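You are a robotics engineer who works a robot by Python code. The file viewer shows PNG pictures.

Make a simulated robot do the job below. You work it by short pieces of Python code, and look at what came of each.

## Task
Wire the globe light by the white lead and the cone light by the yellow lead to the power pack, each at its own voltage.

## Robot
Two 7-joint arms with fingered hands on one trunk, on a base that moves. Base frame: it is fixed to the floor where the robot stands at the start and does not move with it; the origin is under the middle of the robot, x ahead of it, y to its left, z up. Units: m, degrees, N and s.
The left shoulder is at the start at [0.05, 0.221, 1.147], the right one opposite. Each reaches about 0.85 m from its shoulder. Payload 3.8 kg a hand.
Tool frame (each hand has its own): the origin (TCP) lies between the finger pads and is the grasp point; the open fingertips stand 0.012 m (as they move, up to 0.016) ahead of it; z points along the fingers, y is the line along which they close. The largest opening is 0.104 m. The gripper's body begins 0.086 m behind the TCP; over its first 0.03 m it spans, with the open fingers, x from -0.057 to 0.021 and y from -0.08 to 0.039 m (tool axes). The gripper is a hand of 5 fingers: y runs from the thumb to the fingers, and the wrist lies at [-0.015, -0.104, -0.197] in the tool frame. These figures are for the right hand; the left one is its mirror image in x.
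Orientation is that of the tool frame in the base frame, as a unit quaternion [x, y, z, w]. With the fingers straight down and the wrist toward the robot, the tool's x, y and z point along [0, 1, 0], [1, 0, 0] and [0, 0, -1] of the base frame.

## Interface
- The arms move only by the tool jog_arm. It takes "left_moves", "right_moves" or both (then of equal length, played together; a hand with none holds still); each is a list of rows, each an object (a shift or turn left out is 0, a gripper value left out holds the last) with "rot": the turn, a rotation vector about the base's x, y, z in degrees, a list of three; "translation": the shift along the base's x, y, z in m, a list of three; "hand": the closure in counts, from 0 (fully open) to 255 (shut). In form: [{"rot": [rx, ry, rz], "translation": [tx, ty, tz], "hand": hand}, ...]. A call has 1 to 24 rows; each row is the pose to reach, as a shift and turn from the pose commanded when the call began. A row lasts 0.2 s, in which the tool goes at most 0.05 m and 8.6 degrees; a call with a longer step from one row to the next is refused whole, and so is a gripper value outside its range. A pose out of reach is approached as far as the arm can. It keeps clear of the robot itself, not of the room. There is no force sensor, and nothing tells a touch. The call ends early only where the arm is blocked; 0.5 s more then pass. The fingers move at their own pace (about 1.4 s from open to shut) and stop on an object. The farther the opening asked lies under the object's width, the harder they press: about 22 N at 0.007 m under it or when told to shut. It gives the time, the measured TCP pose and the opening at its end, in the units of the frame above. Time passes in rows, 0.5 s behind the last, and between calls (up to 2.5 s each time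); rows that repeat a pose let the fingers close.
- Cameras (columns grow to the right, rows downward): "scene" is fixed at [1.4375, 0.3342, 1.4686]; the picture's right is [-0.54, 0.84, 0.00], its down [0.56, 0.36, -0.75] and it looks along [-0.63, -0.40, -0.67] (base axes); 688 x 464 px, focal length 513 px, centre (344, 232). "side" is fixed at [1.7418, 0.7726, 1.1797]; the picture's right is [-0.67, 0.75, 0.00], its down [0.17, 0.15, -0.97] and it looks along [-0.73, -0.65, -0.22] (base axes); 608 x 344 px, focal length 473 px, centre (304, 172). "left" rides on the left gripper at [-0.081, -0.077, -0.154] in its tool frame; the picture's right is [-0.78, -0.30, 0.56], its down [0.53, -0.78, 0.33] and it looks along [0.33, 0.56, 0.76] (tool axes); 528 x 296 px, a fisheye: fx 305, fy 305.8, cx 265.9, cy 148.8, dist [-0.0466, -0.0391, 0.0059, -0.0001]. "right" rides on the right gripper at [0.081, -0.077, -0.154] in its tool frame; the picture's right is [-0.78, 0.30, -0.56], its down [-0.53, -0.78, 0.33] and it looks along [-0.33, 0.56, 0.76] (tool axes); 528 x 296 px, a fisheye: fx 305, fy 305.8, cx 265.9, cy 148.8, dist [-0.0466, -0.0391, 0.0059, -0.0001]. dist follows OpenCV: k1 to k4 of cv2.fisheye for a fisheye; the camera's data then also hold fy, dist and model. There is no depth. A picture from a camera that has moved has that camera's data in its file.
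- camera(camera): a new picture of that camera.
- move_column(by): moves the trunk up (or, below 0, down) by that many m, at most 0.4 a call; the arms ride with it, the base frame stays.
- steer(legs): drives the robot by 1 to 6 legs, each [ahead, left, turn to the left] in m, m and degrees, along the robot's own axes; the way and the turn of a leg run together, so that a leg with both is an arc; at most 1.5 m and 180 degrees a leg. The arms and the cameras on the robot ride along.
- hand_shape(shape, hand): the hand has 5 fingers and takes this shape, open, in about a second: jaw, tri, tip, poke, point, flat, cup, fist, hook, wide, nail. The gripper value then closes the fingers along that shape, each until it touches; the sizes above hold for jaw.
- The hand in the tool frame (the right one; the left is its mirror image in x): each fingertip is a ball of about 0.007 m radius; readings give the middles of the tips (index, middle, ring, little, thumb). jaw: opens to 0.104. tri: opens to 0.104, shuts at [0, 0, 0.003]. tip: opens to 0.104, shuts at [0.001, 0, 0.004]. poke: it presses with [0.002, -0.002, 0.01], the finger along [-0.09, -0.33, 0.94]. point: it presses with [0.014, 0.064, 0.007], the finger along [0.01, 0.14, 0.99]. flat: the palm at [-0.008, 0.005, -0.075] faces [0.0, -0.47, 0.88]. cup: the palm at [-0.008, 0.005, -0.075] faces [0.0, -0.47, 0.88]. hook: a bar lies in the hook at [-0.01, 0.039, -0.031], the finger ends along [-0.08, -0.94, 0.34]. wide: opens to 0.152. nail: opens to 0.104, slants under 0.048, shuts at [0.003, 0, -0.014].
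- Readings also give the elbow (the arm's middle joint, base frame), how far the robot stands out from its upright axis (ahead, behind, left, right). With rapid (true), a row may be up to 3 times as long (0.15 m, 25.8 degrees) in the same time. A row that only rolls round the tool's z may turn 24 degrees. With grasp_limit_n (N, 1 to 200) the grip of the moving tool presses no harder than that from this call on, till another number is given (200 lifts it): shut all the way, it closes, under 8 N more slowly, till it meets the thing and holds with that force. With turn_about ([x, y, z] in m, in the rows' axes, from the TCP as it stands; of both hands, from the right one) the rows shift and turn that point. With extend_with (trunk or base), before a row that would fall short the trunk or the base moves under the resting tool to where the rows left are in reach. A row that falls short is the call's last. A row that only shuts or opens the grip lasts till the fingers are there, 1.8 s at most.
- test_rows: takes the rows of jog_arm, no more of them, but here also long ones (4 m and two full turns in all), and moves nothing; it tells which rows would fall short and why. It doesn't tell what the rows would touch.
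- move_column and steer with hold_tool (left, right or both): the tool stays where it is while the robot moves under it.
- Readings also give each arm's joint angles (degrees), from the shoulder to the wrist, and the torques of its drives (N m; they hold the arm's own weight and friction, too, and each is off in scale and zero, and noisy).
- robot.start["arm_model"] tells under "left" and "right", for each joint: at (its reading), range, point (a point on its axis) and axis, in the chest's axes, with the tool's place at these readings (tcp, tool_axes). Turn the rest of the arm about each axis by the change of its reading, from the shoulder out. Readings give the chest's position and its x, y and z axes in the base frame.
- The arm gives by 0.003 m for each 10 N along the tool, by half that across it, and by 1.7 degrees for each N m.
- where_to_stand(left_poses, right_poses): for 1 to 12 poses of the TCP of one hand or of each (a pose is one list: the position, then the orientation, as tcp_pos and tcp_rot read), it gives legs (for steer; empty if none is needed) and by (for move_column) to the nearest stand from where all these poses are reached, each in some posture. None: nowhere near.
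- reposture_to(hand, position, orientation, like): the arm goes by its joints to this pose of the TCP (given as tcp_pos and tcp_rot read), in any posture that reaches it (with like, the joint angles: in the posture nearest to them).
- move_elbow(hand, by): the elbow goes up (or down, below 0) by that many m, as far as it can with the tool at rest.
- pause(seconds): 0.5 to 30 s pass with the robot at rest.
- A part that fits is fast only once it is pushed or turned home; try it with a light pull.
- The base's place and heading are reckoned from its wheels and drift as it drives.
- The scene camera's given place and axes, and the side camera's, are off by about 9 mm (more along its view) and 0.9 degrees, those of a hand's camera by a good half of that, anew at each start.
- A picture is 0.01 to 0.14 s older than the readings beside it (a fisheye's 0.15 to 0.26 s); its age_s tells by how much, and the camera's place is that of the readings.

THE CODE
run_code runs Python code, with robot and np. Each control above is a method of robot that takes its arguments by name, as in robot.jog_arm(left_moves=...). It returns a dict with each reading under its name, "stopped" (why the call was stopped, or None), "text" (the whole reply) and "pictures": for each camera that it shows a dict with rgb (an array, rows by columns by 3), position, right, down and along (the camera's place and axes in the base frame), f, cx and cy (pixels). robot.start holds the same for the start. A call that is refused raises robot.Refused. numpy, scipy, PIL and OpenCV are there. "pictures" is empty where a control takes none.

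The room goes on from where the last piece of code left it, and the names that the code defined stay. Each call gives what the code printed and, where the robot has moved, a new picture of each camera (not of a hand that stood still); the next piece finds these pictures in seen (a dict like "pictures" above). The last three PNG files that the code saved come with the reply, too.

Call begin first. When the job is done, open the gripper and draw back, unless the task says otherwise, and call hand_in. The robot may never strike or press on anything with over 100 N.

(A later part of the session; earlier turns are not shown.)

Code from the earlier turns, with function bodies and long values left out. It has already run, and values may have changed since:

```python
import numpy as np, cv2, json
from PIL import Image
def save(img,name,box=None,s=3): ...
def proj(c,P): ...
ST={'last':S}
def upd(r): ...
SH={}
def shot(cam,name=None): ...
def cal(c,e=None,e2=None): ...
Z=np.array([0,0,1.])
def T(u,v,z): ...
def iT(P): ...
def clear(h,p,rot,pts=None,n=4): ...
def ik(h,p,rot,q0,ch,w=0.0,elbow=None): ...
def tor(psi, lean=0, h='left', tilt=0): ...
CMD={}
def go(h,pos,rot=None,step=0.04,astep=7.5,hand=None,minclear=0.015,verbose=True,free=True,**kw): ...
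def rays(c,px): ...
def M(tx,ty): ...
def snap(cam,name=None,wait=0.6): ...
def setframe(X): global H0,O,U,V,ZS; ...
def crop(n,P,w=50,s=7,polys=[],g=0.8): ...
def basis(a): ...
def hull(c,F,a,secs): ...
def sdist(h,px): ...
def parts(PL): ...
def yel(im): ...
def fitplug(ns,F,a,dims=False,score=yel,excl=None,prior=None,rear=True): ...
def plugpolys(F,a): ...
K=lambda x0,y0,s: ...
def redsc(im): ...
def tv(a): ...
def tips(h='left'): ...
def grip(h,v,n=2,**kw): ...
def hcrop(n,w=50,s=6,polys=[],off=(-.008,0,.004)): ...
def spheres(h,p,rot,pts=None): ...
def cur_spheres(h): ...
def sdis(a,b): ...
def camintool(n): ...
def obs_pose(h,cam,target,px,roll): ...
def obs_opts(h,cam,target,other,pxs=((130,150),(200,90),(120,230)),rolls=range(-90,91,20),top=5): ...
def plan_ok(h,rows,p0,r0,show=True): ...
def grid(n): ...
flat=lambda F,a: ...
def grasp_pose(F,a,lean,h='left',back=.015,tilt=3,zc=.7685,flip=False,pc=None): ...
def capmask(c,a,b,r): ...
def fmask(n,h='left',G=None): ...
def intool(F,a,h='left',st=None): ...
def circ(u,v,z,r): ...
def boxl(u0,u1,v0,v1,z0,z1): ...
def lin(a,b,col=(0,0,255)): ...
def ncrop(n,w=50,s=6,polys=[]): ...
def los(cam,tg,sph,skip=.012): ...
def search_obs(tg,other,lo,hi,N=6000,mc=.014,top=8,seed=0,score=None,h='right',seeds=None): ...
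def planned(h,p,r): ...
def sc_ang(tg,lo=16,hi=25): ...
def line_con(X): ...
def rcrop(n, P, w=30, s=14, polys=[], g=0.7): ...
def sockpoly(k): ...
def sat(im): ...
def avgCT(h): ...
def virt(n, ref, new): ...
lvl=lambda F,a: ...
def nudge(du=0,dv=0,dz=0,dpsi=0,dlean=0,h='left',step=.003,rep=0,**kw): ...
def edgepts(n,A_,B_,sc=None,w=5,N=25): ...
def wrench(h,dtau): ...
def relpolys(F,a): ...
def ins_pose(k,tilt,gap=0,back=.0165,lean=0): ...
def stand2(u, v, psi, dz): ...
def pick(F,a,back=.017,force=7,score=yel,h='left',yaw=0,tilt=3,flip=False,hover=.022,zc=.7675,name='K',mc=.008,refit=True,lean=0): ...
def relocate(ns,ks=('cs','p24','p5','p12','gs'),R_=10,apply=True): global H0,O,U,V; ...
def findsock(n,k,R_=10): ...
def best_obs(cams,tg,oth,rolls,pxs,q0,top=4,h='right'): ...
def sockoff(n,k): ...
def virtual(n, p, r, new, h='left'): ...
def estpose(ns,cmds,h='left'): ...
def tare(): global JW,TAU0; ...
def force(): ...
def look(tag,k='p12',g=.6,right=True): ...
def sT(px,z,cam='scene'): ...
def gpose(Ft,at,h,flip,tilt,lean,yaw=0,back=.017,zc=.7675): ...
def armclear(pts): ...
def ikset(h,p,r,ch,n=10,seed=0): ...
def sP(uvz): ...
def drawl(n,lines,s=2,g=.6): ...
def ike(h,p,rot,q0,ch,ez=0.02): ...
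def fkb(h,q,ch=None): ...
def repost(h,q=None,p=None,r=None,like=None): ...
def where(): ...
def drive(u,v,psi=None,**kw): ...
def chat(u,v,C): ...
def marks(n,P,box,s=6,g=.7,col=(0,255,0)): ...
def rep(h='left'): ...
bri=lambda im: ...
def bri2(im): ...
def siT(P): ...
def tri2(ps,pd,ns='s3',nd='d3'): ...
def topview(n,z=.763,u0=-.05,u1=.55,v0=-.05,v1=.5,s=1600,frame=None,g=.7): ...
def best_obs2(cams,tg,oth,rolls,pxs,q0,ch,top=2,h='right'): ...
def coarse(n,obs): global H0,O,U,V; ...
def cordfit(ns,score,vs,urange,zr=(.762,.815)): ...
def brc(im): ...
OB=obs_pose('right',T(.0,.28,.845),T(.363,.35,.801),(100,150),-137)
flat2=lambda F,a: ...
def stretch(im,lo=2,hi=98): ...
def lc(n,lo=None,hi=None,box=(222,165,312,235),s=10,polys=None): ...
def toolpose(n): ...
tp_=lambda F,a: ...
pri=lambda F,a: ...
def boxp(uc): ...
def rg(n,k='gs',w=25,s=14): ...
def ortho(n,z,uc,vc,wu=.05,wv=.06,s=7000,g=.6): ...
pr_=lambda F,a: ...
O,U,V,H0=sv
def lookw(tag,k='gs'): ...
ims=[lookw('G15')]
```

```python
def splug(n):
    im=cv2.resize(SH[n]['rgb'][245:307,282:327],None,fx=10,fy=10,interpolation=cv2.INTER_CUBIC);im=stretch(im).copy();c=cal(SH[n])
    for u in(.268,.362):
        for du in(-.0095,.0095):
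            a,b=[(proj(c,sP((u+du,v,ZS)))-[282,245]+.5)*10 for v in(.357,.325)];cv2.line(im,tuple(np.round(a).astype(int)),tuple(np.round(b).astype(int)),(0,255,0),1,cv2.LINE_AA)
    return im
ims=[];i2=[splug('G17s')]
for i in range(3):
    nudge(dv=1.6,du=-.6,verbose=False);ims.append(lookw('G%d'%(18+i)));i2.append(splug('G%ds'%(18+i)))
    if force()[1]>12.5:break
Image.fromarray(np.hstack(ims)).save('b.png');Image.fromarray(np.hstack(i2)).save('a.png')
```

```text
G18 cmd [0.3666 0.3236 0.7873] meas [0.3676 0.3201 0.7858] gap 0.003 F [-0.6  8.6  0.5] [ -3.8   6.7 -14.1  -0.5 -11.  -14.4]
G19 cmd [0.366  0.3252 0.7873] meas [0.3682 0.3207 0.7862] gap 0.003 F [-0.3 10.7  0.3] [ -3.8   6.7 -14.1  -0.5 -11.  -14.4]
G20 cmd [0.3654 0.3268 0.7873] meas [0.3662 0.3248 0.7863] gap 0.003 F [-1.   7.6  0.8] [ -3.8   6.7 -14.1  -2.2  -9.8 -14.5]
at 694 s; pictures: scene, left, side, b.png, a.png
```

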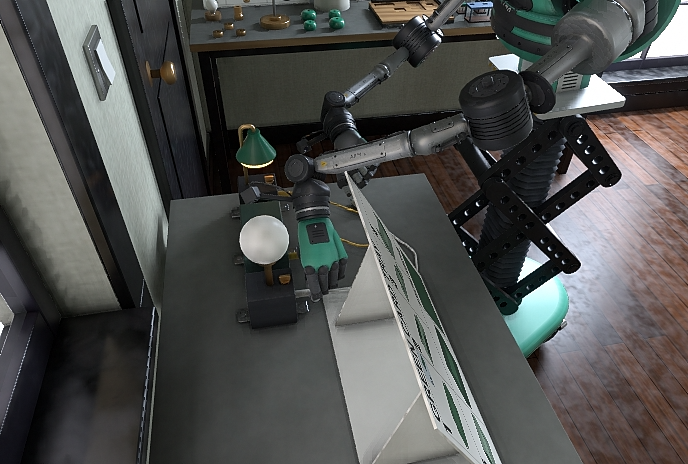

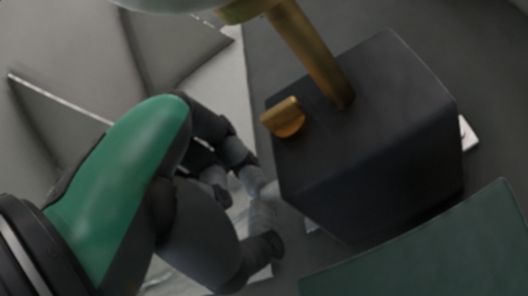

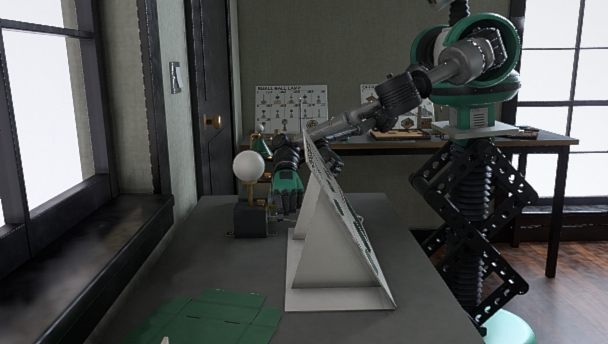

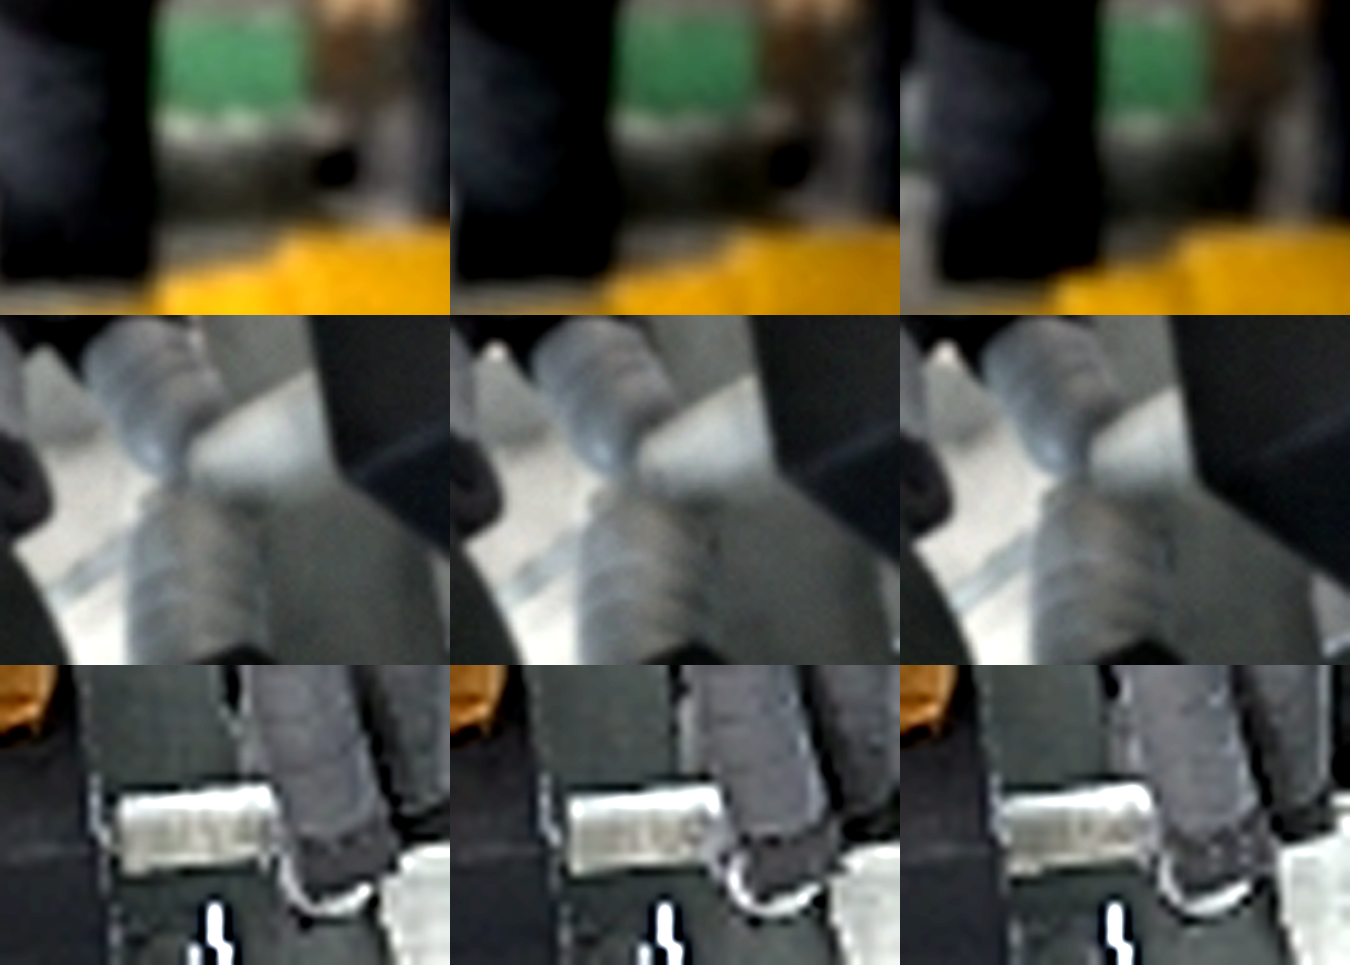

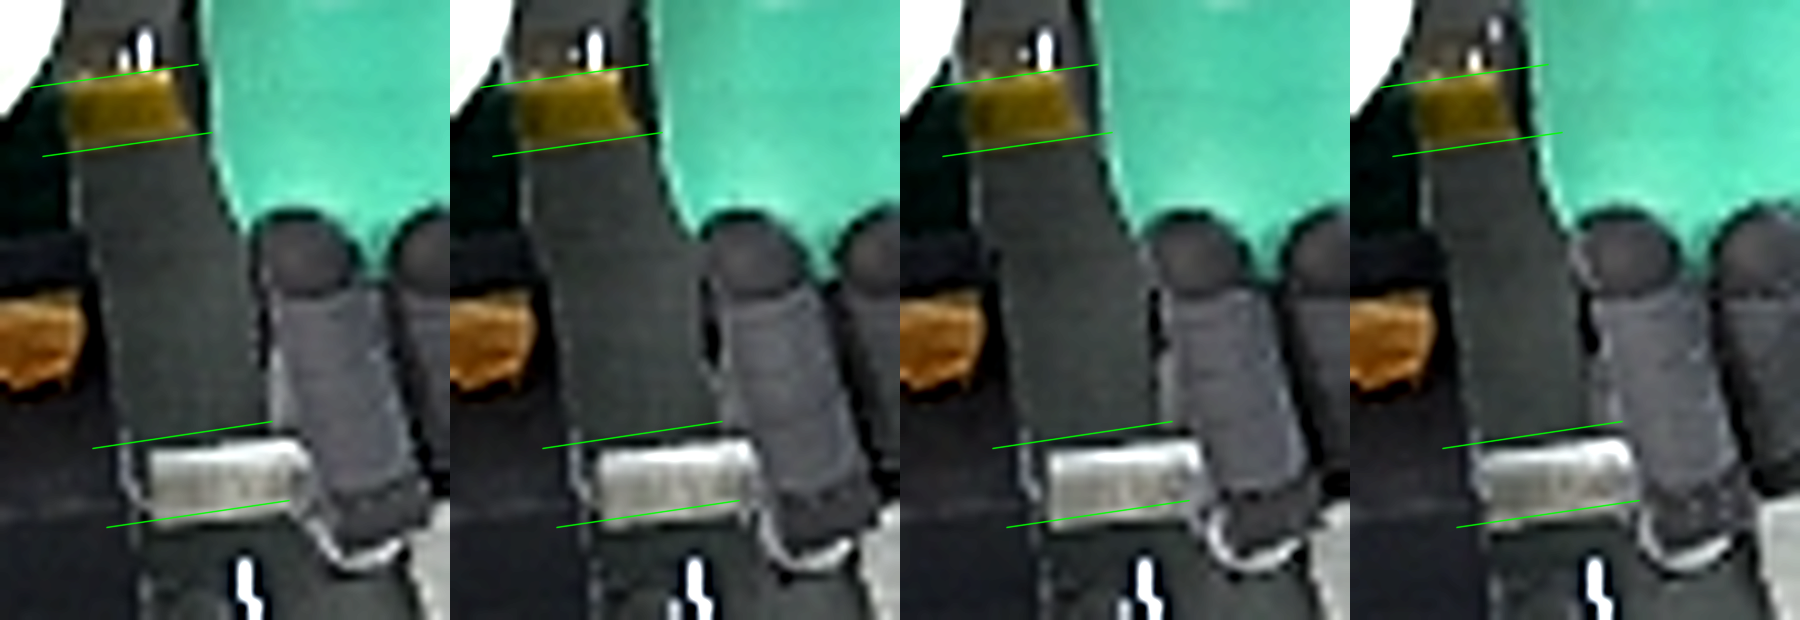

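```python
ims=[]
for i in range(3):
    nudge(dv=1.5,du=-.3,verbose=False);ims.append(lookw('G%d'%(21+i)))
    if force()[1]>12:break
f_=force()[1];nudge(dv=-min(7,f_/1.65),verbose=False);grip('left',208);ims.append(lookw('G25'))
Image.fromarray(np.hstack(ims)).save('b.png')
```

```text
G21 cmd [0.3651 0.3283 0.7873] meas [0.366  0.3261 0.7871] gap 0.003 F [-1.   9.4  0.3] [ -3.8   6.7 -14.1  -2.2  -9.8 -14.5]
G22 cmd [0.3648 0.3298 0.7873] meas [0.3668 0.3251 0.7865] gap 0.0031 F [-0.8 11.8 -0.7] [ -3.8   6.7 -14.1  -0.7  -9.8 -14.9]
G23 cmd [0.3645 0.3313 0.7873] meas [0.3667 0.3254 0.7865] gap 0.0029 F [-1.  14.3 -1.2] [ -3.2   7.8 -14.   -0.6  -9.5 -15.7]
gap 0.0195 [[-0.0028  0.0176 -0.0145]
 [-0.002  -0.0172 -0.0152]] [[0.3783 0.324  0.8047]
 [0.3441 0.326  0.798 ]]
G25 cmd [0.3645 0.3243 0.7873] meas [0.364  0.3231 0.7867] gap 0.0195 F [-0.3 -0.3  0.1] [ -2.8  17.6 -14.5  -2.  -17.2 -15.2]
at 700 s; pictures: scene, left, side, b.png
```

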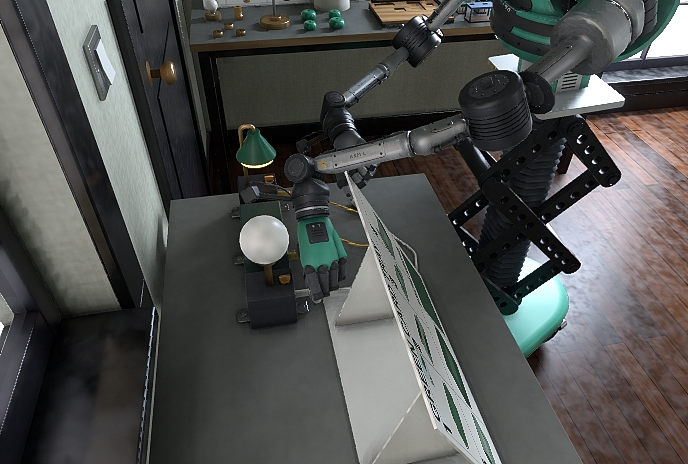

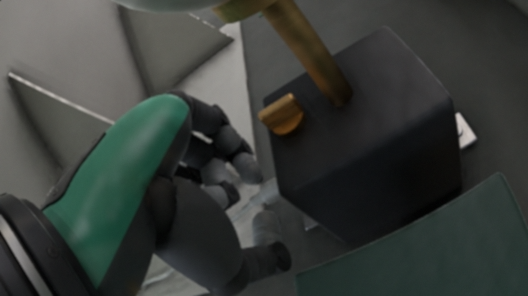

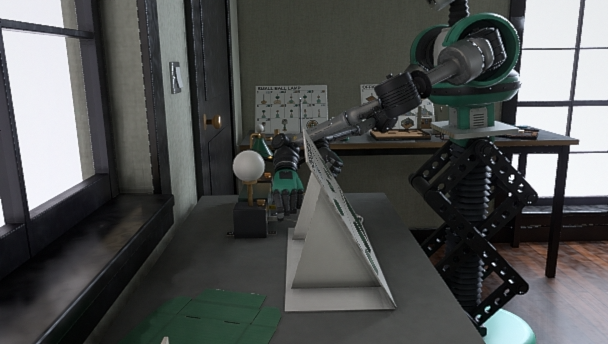

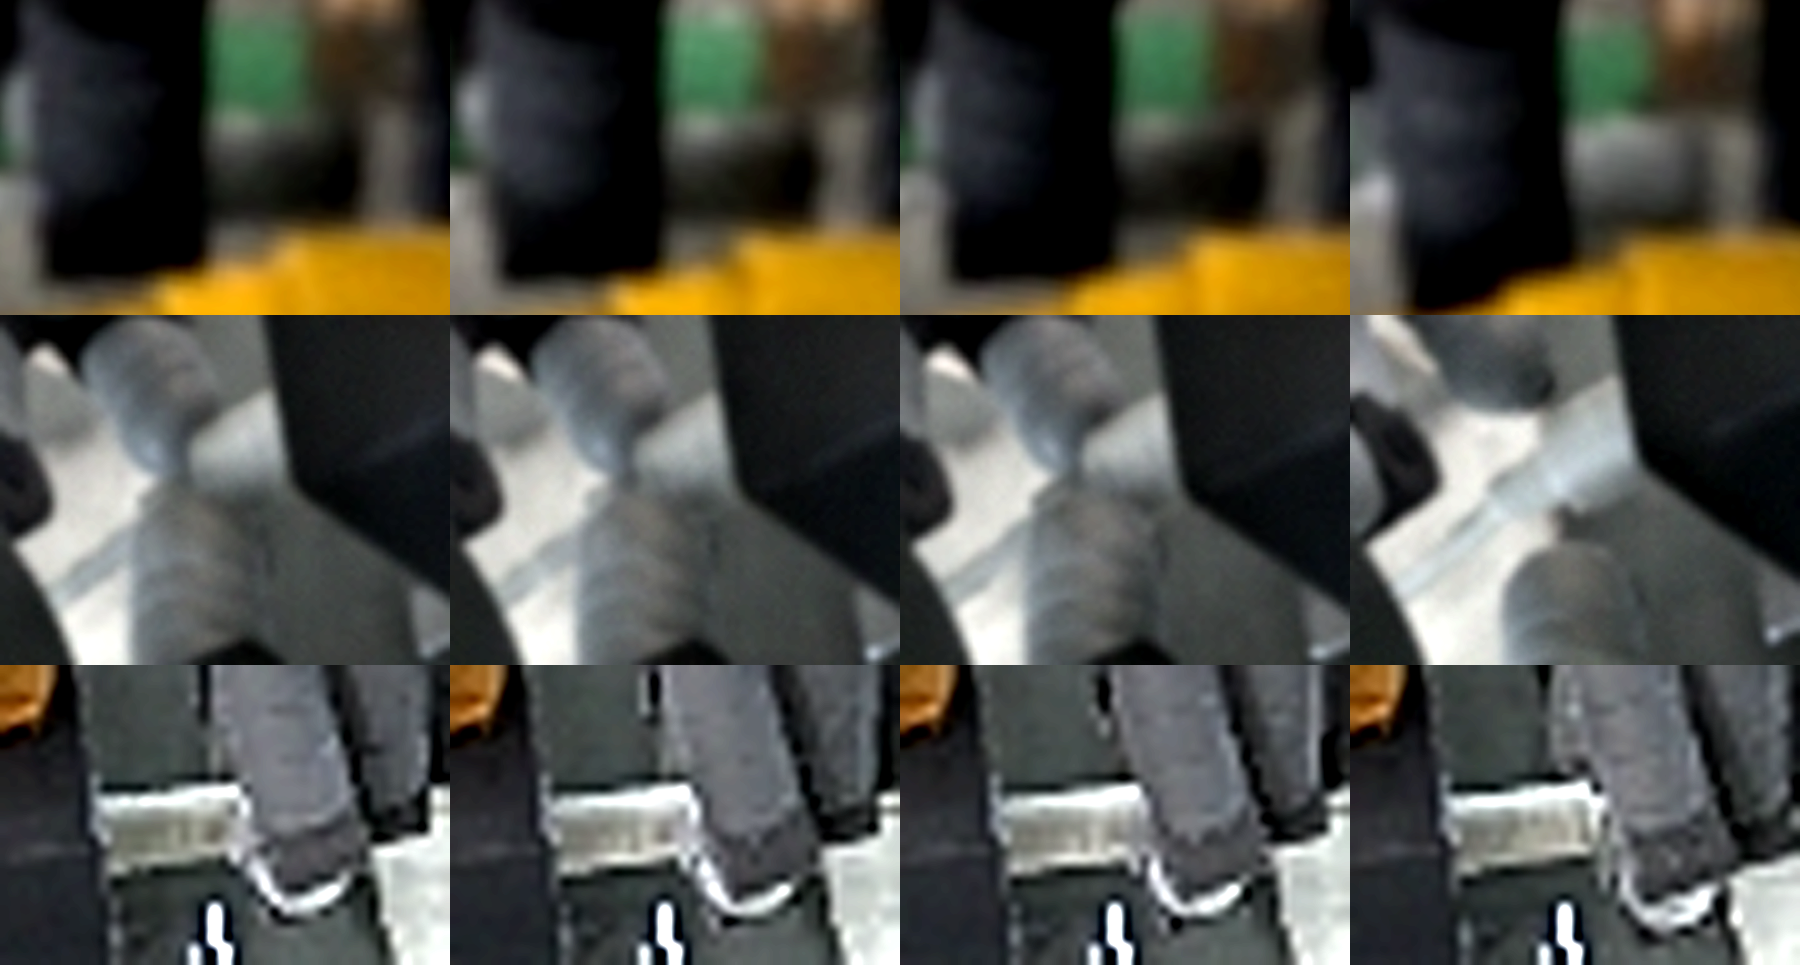

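```python
go('right',OB[0]-.27*U,OB[1],step=.035,minclear=.02)
p0,r0=CMD['left']
go('left',p0+.02*Z-.002*U,r0,step=.005,minclear=.002)
go('left',T(.32,.31,.822),r0,step=.01,minclear=.003)
go('left',T(.24,.24,.85),tor(80,0,'left',8),step=.02,minclear=.01);snap('left','H0')
go('left',T(.16,.16,.88),tor(55,0,'left',3),step=.025,minclear=.01);snap('left','H1');rep()
shot('right','H2')
Image.fromarray(np.hstack([topview('H0',s=1300),topview('H1',s=1300)])).save('a.png')
```

```text
right uvz [-0.1028  0.2222  0.8766] err [-0.8  1.7 -0.2] deg 0.49 gap 0.0002 J [ 33.  38. -41.  75. -58.  76. -53.]
left uvz [0.3624 0.3244 0.8076] err [-0.1  0.1  0.3] deg 0.11 gap 0.0193 J [ 74.  32. -94.  55.  41. -94. 129.]
left uvz [0.3206 0.3096 0.8224] err [ 0.6 -0.4  0.4] deg 0.13 gap 0.0193 J [  76.   32.  -95.   64.   43. -101.  134.]
left uvz [0.2382 0.2401 0.8489] err [-1.8  0.1 -1.1] deg 0.37 gap 0.0193 J [  77.   41.  -95.   95.   44. -109.  137.]
left uvz [0.1616 0.1605 0.8803] err [1.6 0.5 0.3] deg 0.38 gap 0.0193 J [  79.   46.  -97.  122.   41. -109.  132.]
TCP [0.1617 0.1606 0.8802] elbow [ 0.3861 -0.0039  1.1354] J [  79.   46.  -97.  122.   41. -109.  132.] [(0.124, 'curl', 'board'), (0.141, 'idx', 'board'), (0.141, 'palm', 'board'), (0.179, 'idx', 'cone')]
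at 709 s; pictures: scene, right, left, side, a.png
```

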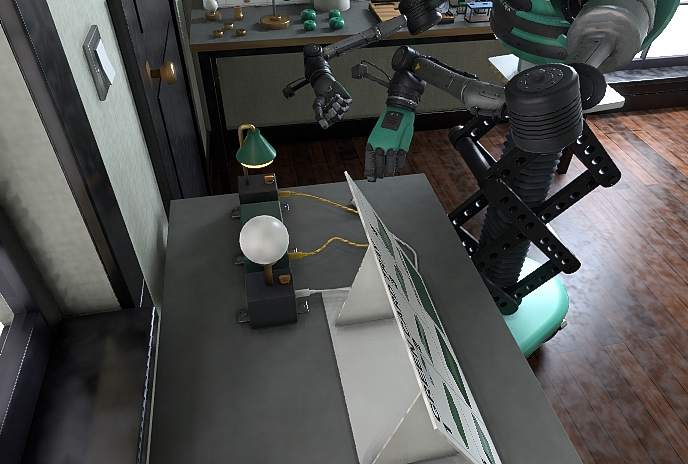

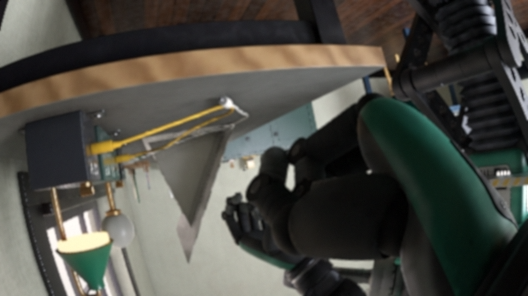

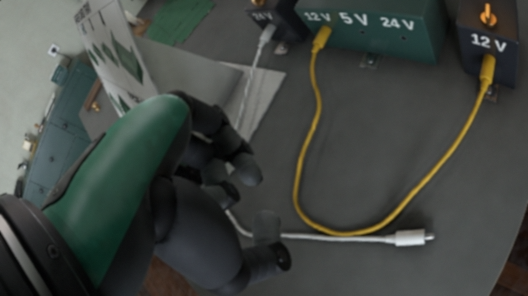

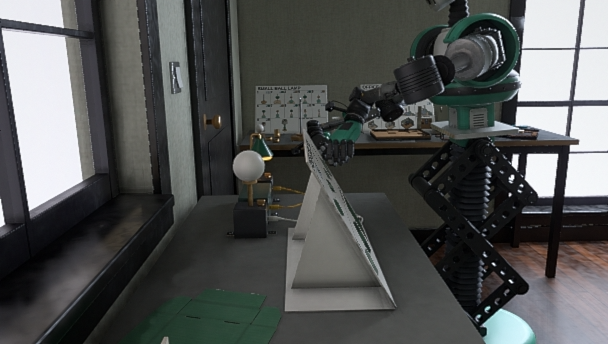

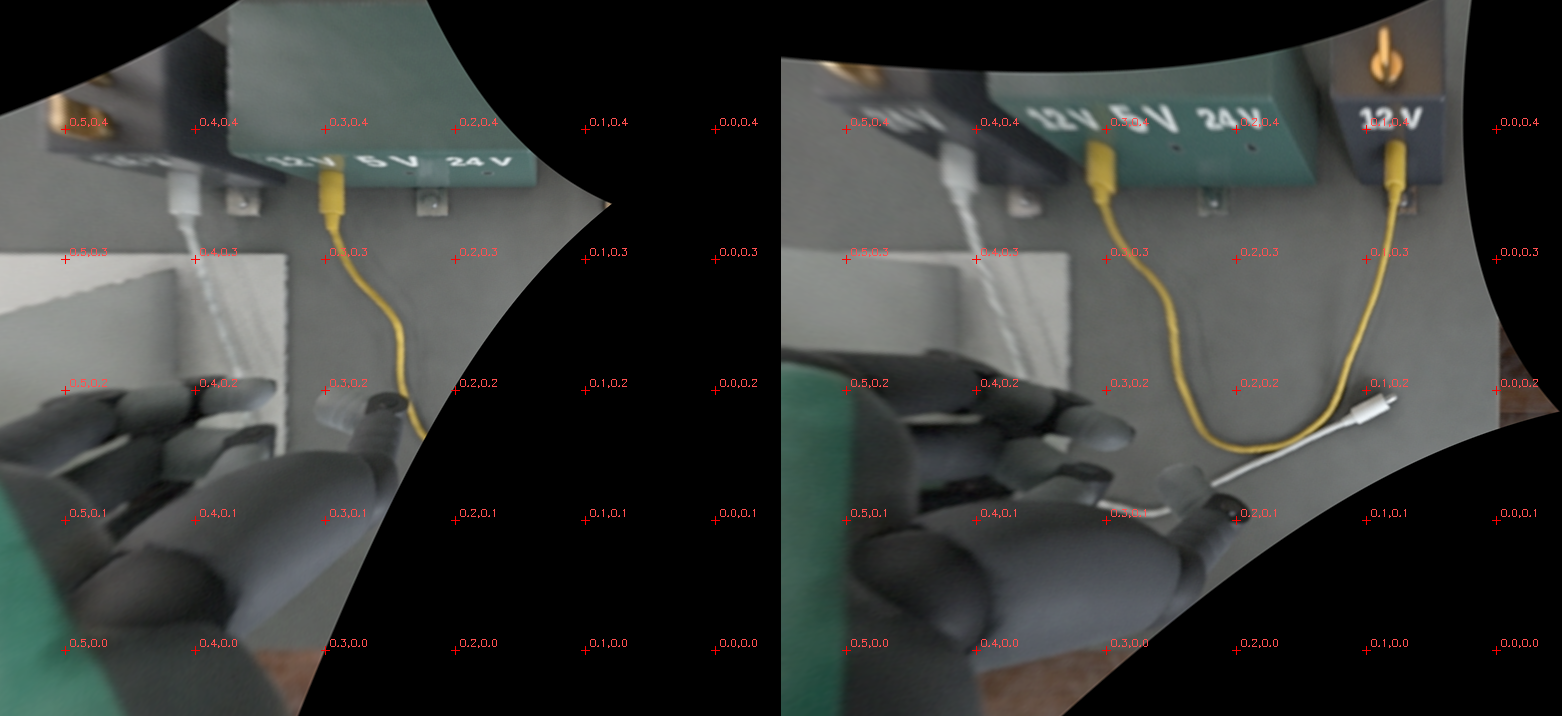

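```python
for tilt in(-12,-16,-20,-24):
    for lean in(0,4):
        p,r=ins_pose('p24',tilt,0,.0145,lean);print(tilt,lean,[c for c in clear('left',p,r,None,12) if c[2]!='table'][:4])
print(where())
qc=np.array(ST['last']['left_joint angles'])
for (u,dz) in((where()[0],.05),(where()[0],.09),(-.10,.05),(-.10,.09)):
  c2=stand2(u,-.258,-1,dz)
  for nm,(p,r) in(('pick',gpose(np.array([.085,.165,.767]),np.array([-.98,.2,0]),'left',False,4,0)),('p24',ins_pose('p24',-20,0,.0145,2))):
    for q0 in(qc,np.array([30,5,-20,80,-30,-100,90.])):
      q,e,pts=ik('left',p,r,q0,c2)
      print(round(u,2),dz,nm,round(e,1),np.round(q),np.round(iT(pts[3]),2),round(armclear(pts),3))
```

```text
-12 0 [(-0.001, 'idx', 'pack'), (0.001, 'palm', 'pack'), (0.004, 'thumb', 'pack'), (0.012, 'wrist', 'cone')]
-12 4 [(0.002, 'idx', 'pack'), (0.003, 'palm', 'pack'), (0.006, 'thumb', 'pack'), (0.019, 'curl', 'pack')]
-16 0 [(-0.002, 'idx', 'pack'), (-0.001, 'palm', 'pack'), (0.005, 'thumb', 'pack'), (0.018, 'curl', 'pack')]
-16 4 [(0.001, 'idx', 'pack'), (0.001, 'palm', 'pack'), (0.007, 'thumb', 'pack'), (0.019, 'curl', 'pack')]
-20 0 [(-0.003, 'idx', 'pack'), (-0.003, 'palm', 'pack'), (0.005, 'thumb', 'pack'), (0.018, 'curl', 'pack')]
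-20 4 [(0.0, 'idx', 'pack'), (-0.0, 'palm', 'pack'), (0.007, 'thumb', 'pack'), (0.019, 'curl', 'pack')]
-24 0 [(-0.004, 'palm', 'pack'), (-0.002, 'idx', 'pack'), (0.005, 'thumb', 'pack'), (0.018, 'curl', 'pack')]
-24 4 [(-0.002, 'palm', 'pack'), (-0.0, 'idx', 'pack'), (0.007, 'thumb', 'pack'), (0.019, 'curl', 'pack')]
(np.float64(-0.019837905391229108), np.float64(-0.2558053331860533), np.float64(-0.767649982598698))
-0.02 0.05 pick 0.0 [  73.   43. -115.  115.   13.  -74.  112.] [ 0.38 -0.01  1.1 ] 0.145
-0.02 0.05 pick 0.0 [  4.  27. -37. 115. -14. -74.  58.] [ 0.32 -0.2   0.93] 0.143
-0.02 0.05 p24 0.0 [ 71.  24. -82.  57.  58. -85. 128.] [0.29 0.04 1.09] 0.055
-0.02 0.05 p24 0.0 [ 45.  -3.  -6.  57. -16. -98.  97.] [ 0.18 -0.01  1.  ] 0.055
-0.02 0.09 pick 0.0 [  68.   40. -116.  107.   10.  -70.  115.] [ 0.36 -0.01  1.13] 0.145
-0.02 0.09 pick 0.0 [  4.  26. -39. 107. -15. -68.  62.] [ 0.31 -0.2   0.97] 0.145
-0.02 0.09 p24 0.0 [ 67.  17. -83.  44.  57. -79. 124.] [0.26 0.03 1.12] 0.055
-0.02 0.09 p24 0.0 [ 47.  -3.  -6.  44. -15. -88. 100.] [ 0.18 -0.01  1.05] 0.055
-0.1 0.05 pick 0.0 [  74.   58. -115.  119.    8.  -65.  108.] [ 0.35 -0.05  1.12] 0.145
-0.1 0.05 pick 0.0 [ -2.  38. -28. 119.  -5. -66.  58.] [ 0.29 -0.22  0.96] 0.145
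-0.1 0.05 p24 0.0 [ 72.  33. -82.  59.  60. -82. 122.] [0.25 0.02 1.1 ] 0.055
-0.1 0.05 p24 0.0 [ 44.   4.  -2.  59. -13. -96.  90.] [ 0.14 -0.01  0.99] 0.055
-0.1 0.09 pick 0.0 [  69.   53. -118.  110.    6.  -61.  113.] [ 0.33 -0.05  1.15] 0.145
-0.1 0.09 pick 0.0 [ -2.  36. -31. 110.  -7. -60.  59.] [ 0.28 -0.22  0.99] 0.145
-0.1 0.09 p24 0.0 [ 67.  26. -82.  46.  59. -76. 118.] [0.22 0.02 1.12] 0.055
-0.1 0.09 p24 0.0 [ 46.   4.  -3.  46. -12. -87.  92.] [ 0.13 -0.01  1.05] 0.055
at 709 s; pictures: none, as the robot has not moved
```

```python
ns=[]
for i,(P_,ps,tl) in enumerate([((.11,.15,.83),35,3),((.10,.13,.82),10,10),((.09,.15,.81),20,-8)]):
    go('left',T(*P_),tor(ps,0,'left',tl),step=.03,minclear=.012);snap('left','H%d'%(i+3));ns.append('H%d'%(i+3))
shot('right','H6')
Fb=T(.086,.19,.77);ab=-.9*U+.42*V
Fb,ab,_=fitplug(['H1']+ns,Fb,ab,score=brc,prior=lambda F,a:np.array([((F-.025*a)[2]-.7675)*10000]));print(iT(Fb),tv(ab))
Image.fromarray(np.hstack([crop(n,Fb-.01*ab,32,7,plugpolys(Fb,ab)) for n in ns]+[cv2.resize(rcrop('H6',Fb-.01*ab,30,10,plugpolys(Fb,ab)),(640,448))])).save('a.png')
print(cordfit(['H1','H6']+ns,yel,np.arange(.17,.29,.015),(.07,.17)))
Image.fromarray(topview('H5',z=.767,u0=0,u1=.25,v0=.08,v1=.3,s=3500)).save('b.png')
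```

```text
left uvz [0.1101 0.1508 0.8303] err [0.1 0.8 0.3] deg 0.26 gap 0.0193 J [  76.   41. -106.  122.   29.  -98.  124.]
left uvz [0.0998 0.1294 0.8206] err [-0.2 -0.6  0.6] deg 0.38 gap 0.0193 J [  79.   47. -118.  131.    9.  -86.  114.]
left uvz [0.0909 0.1491 0.8105] err [ 0.9 -0.9  0.5] deg 0.3 gap 0.0193 J [  80.   44. -108.  120.   37.  -79.  109.]
[0.0837 0.1915 0.768 ] [-0.8942  0.4473  0.0163]
H3 box 310 148 s 7
H4 box 277 130 s 7
H5 box 258 130 s 7
[[  0.1425   0.17     0.7645  78.6437]
 [  0.1275   0.185    0.765   91.861 ]
 [  0.1185   0.2      0.77    95.6564]
 [  0.113    0.215    0.7735 102.7478]
 [  0.1055   0.23     0.778  104.3082]
 [  0.0985   0.245    0.7825 105.6327]
 [  0.0915   0.26     0.786  102.8428]
 [  0.086    0.275    0.7895 105.3075]]
at 714 s; pictures: scene, left, side, a.png, b.png
```

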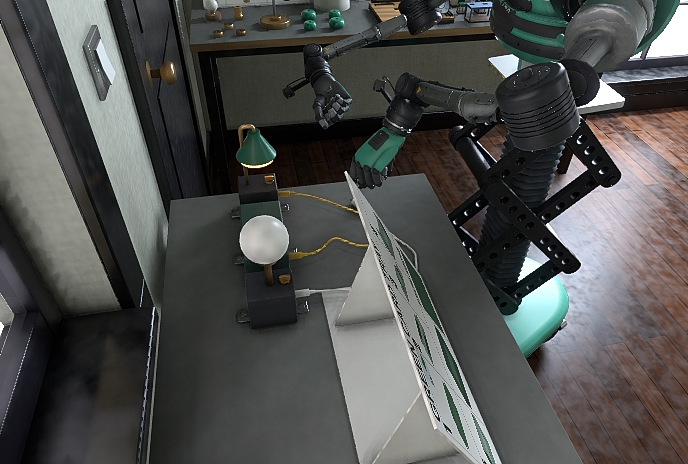

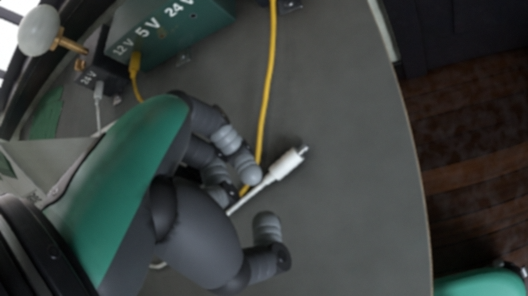

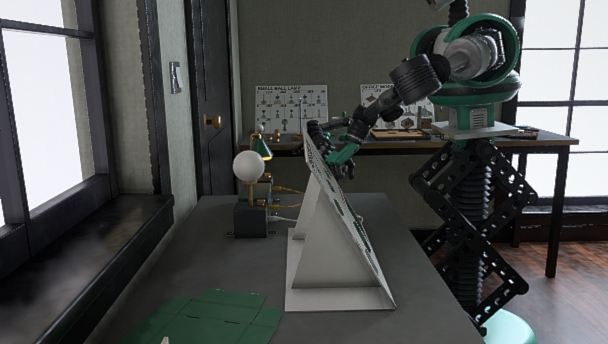

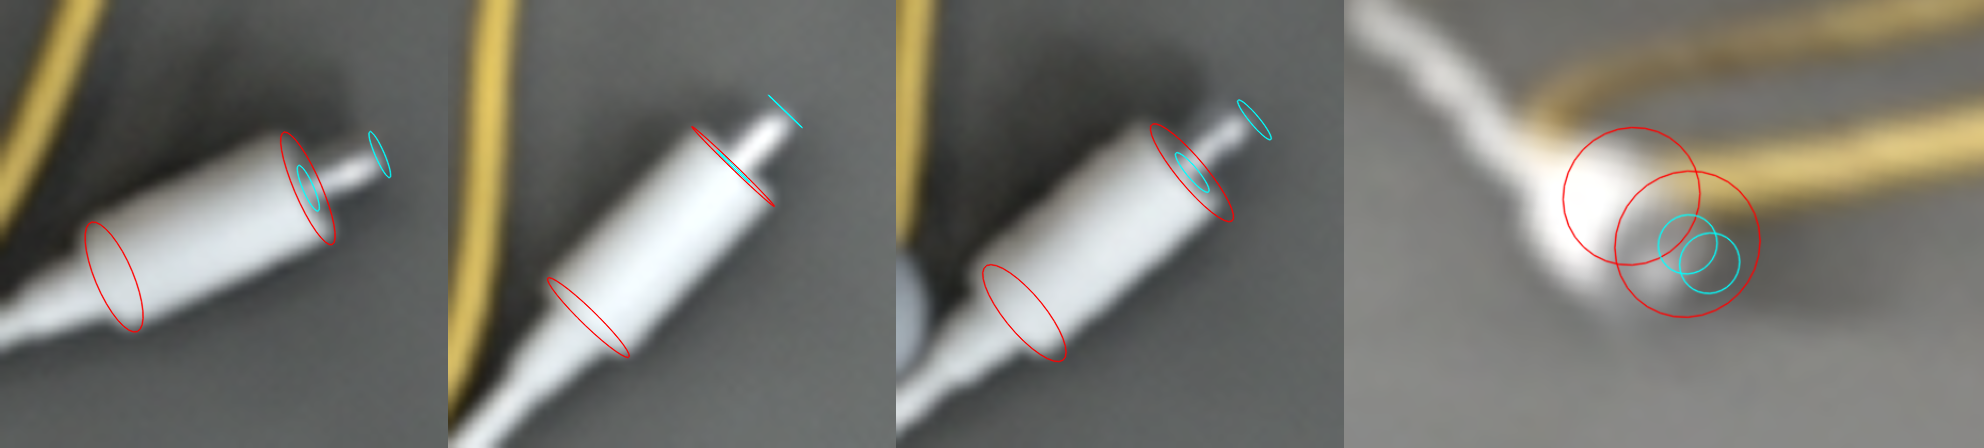

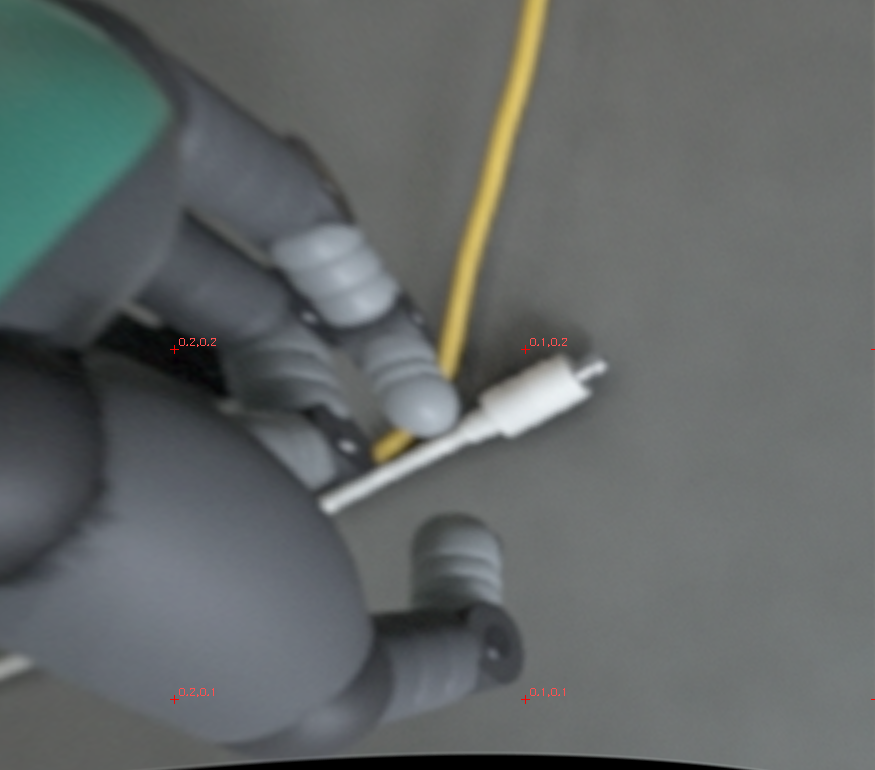

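```python
rP=tor(-25,-6,'left',3)
go('left',T(.11,.175,.81),rP,step=.02,hand=165,minclear=.012);grip('left',165)
ti=np.array(ST['last']['left_fingertips'][0]);tgt=Fb-.010*ab+.0172*(.447*U+.894*V);tgt[2]=.769
pp=tgt-rP.apply(ti);print(iT(pp),iT(pp+rP.apply(ST['last']['left_fingertips'][4])))
go('left',pp+.02*Z,rP,step=.01,minclear=None);snap('left','H7');tare()
go('left',pp,rP,step=.004,minclear=None);snap('left','H8');print(force(),tips('left')[1])
save(np.hstack([ncrop(n) for n in('H7','H8')]),'a.png',None,1)
```

```text
left uvz [0.1101 0.1746 0.8099] err [ 0.1 -0.4 -0.1] deg 0.2 gap 0.0359 J [  87.   56. -119.  122.   19.  -48.   74.]
gap 0.0359 [[-0.0014  0.0252 -0.0142]
 [-0.0017 -0.0261 -0.0148]] [[0.0972 0.1958 0.8247]
 [0.1187 0.1492 0.8226]]
[0.1134 0.1815 0.7537] [0.1219 0.1559 0.7669]
left uvz [0.1119 0.1818 0.7729] err [-1.5  0.3 -0.8] deg 0.35 gap 0.0359 J [  82.   53. -119.  116.   14.  -45.   78.]
left uvz [0.113  0.1808 0.7539] err [-0.4 -0.7  0.2] deg 0.31 gap 0.0359 J [  79.   51. -119.  113.   11.  -45.   79.]
[ 1.2 -1.5 -0.5] [[0.0998 0.2016 0.7692]
 [0.1219 0.1551 0.7681]]
H7 box 218 144 s 6
H8 box 220 145 s 6
at 720 s; pictures: scene, left, side, a.png
```

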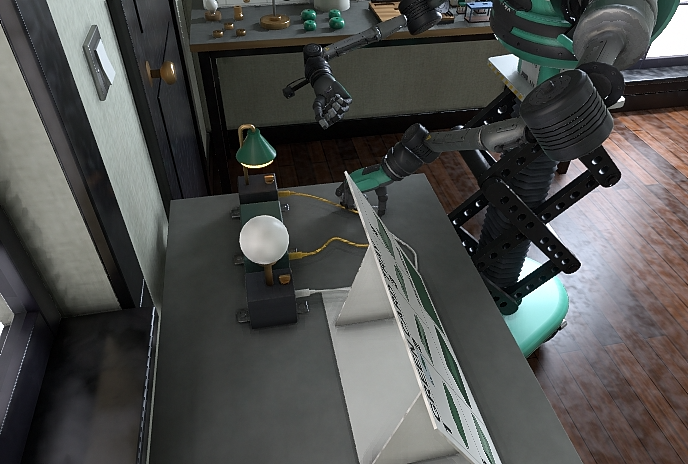

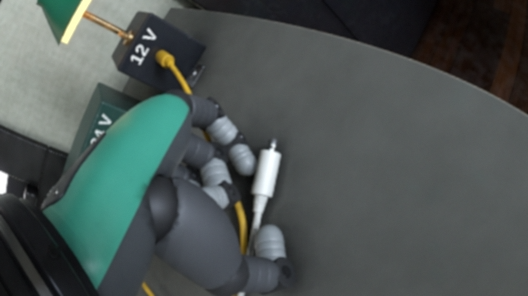

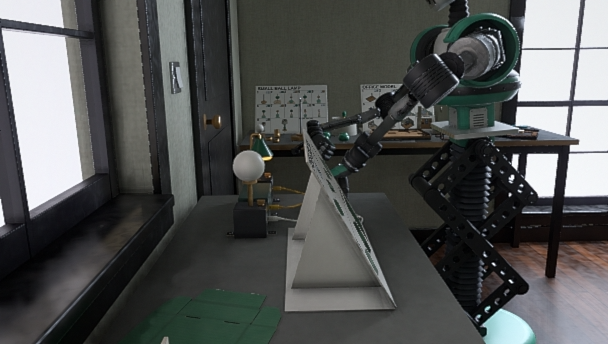

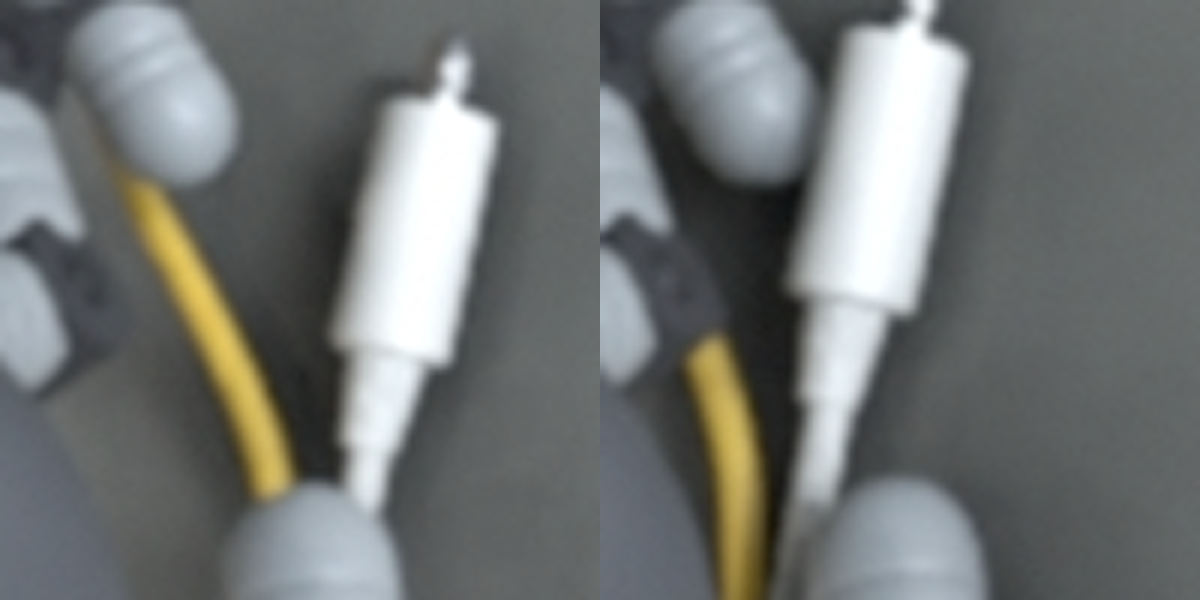

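```python
nudge(du=-6,dv=-18,step=.004);snap('left','H9')
nudge(du=-4,dv=-20,step=.004);snap('left','H10')
nudge(du=1,dv=4,dz=25,step=.006);snap('left','H11')
go('left',T(.10,.13,.81),tor(10,0,'left',3),step=.015,hand=198,minclear=.01);snap('left','H12')
save(np.hstack([ncrop(n) for n in('H9','H10','H11')]),'a.png',None,1)
Image.fromarray(topview('H12',z=.767,u0=0,u1=.25,v0=.08,v1=.3,s=3500)).save('b.png')
```

```text
left uvz [0.1076 0.1628 0.7537] err [ 0.3 -0.5 -0.1] deg 0.32 gap 0.0382 J [  79.   52. -120.  116.    9.  -47.   81.]
left uvz [0.104  0.1433 0.7545] err [ 0.7 -0.   0.7] deg 0.32 gap 0.036 J [  77.   53. -120.  119.    7.  -50.   82.]
left uvz [0.1044 0.1466 0.7776] err [ 0.1 -0.7 -1.2] deg 0.22 gap 0.0364 J [  81.   54. -120.  122.   10.  -51.   80.]
left uvz [0.1003 0.1307 0.8089] err [ 0.3  0.7 -1.1] deg 0.2 gap 0.0226 J [  73.   50. -109.  128.   15.  -81.  107.]
H9 box 222 145 s 6
H10 box 220 145 s 6
H11 box 220 144 s 6
at 729 s; pictures: scene, left, side, a.png, b.png
```

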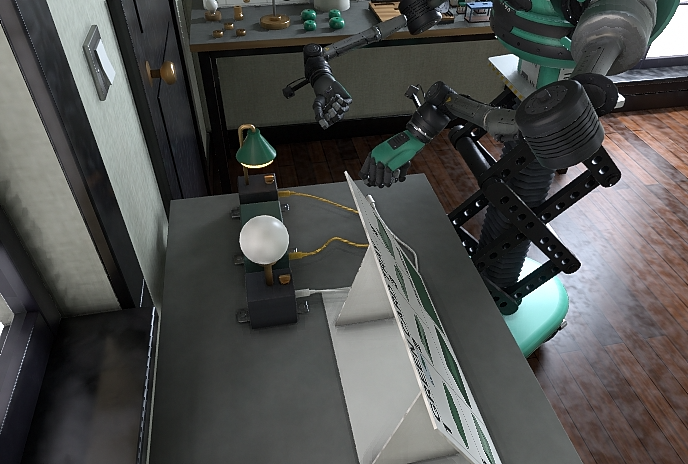

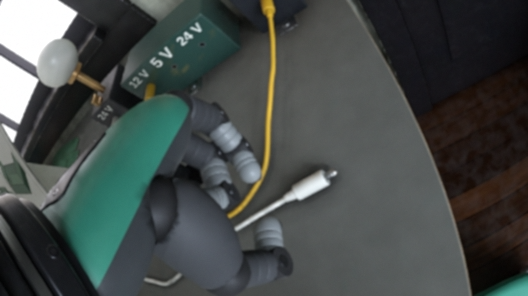

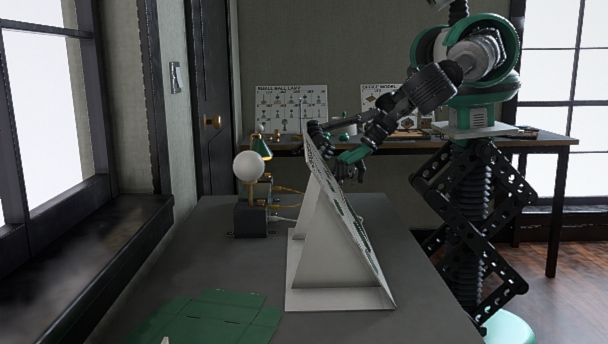

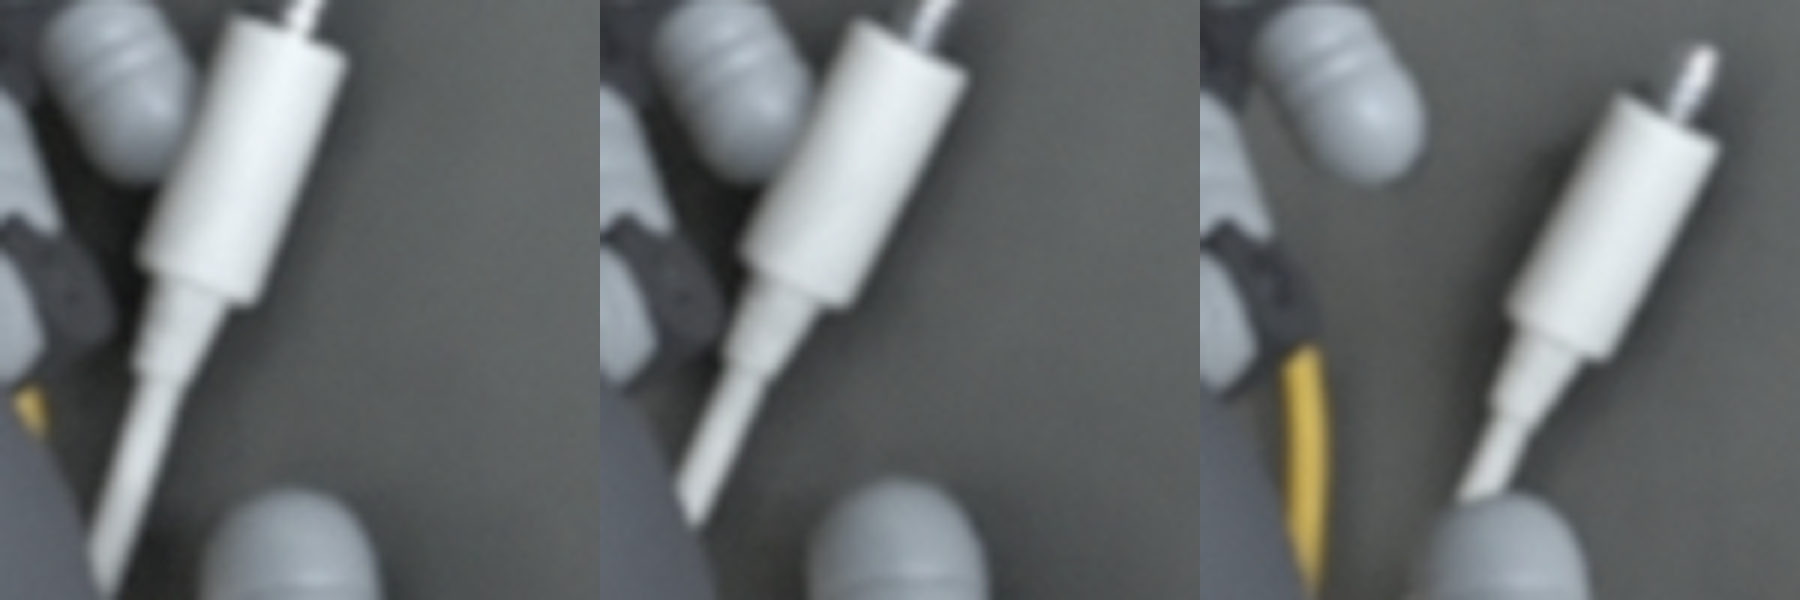

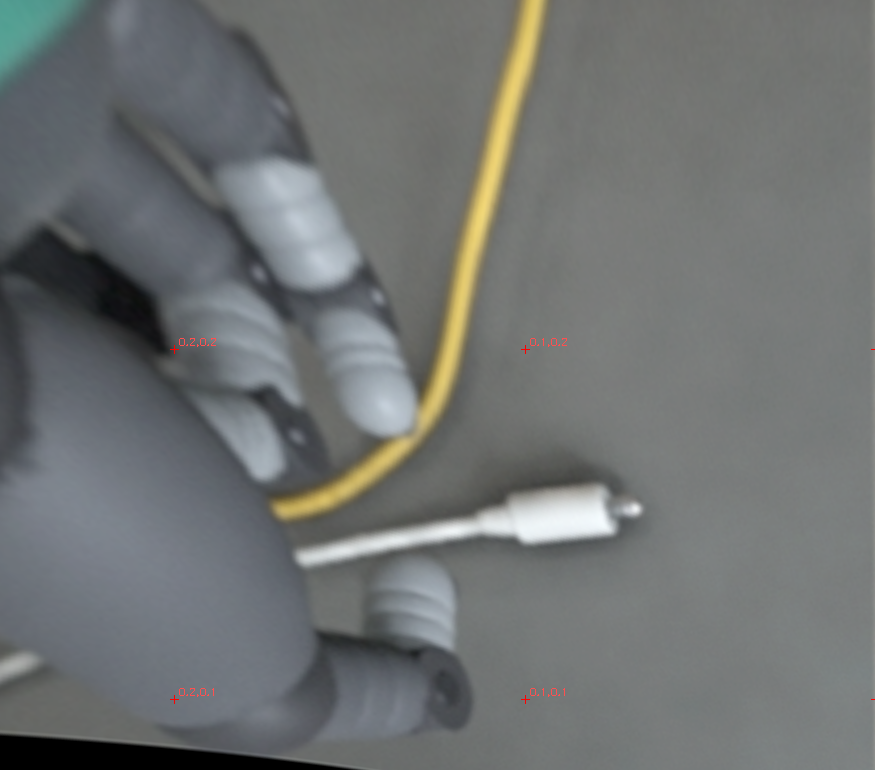

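```python
Fb=T(.076,.154,.767);ab=-.996*U+.087*V
Fb,ab,_=fitplug(['H11','H12'],Fb,ab,score=brc,prior=lambda F,a:np.array([(F[2]-.7673)*20000,a[2]*1000]));print(iT(Fb),tv(ab))
gp,gr=gpose(iT(Fb),tv(ab)*[1,1,0],'left',False,3,3,0,.0175)
go('left',gp+.025*Z,gr,step=.012,hand=198,minclear=.008);snap('left','H13')
F2,a2,_=fitplug(['H13'],Fb,ab,score=brc,excl={'H13':fmask('H13')},prior=lambda F,a:np.array([(F[2]-.7673)*20000,a[2]*1000]));print(iT(F2),tv(a2))
assert np.linalg.norm(F2-Fb)<.003
Fb=(Fb+F2)/2;ab=(ab+a2)/2;gp,gr=gpose(iT(Fb),tv(ab)*[1,1,0],'left',False,3,3,0,.0175)
im=crop('H13',Fb-.008*ab,50,6,plugpolys(Fb,ab))
go('left',gp+[0,0,.012],gr,step=.008,minclear=None,verbose=False)
go('left',gp+[0,0,.004],gr,step=.004,minclear=None,verbose=False);snap('left','H14');tare()
go('left',gp+[0,0,-.0005],gr,step=.002,minclear=None,free=False);print(tips('left')[1].ravel());snap('left','H15');print(force())
r=upd(robot.jog_arm(left_moves=[{'hand':255}]*2,grasp_limit_n=5));snap('left','H16');print(ST['last']['left_finger_gap'],tips('left')[0].ravel())
go('left',gp+[0,0,.010],gr,step=.004,minclear=None,verbose=False)
r=upd(robot.jog_arm(left_moves=[{'hand':255}]*2,grasp_limit_n=7));snap('left','H17');print(ST['last']['left_finger_gap'],tips('left')[0].ravel())
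save(np.hstack([im]+[ncrop(n) for n in('H15','H17')]),'b.png',None,1)
```

```text
[0.0751 0.1546 0.7677] [-0.9941  0.1083 -0.    ]
left uvz [0.0955 0.1533 0.7779] err [ 1.5 -0.6  0.9] deg 0.29 gap 0.0236 J [  72.   49. -111.  121.   12.  -70.  106.]
[0.0753 0.154  0.7673] [-0.9927  0.1203 -0.    ]
H13 box 243 152 s 6
left uvz [0.0941 0.1536 0.7539] err [-0.   0.2  2.4] deg 0.42 gap 0.0235 J [  70.   47. -112.  117.    9.  -69.  109.]
[0.0945 0.1716 0.7694 0.0908 0.1331 0.7681]
[-0.3  1.6 -4.6]
0.0081 [-0.004   0.0095 -0.0136 -0.0025 -0.0127 -0.0167]
0.006 [-0.0028  0.0089 -0.0133 -0.0023 -0.0134 -0.0158]
H15 box 218 145 s 6
H17 box 219 147 s 6
at 738 s; pictures: scene, left, side, b.png
```

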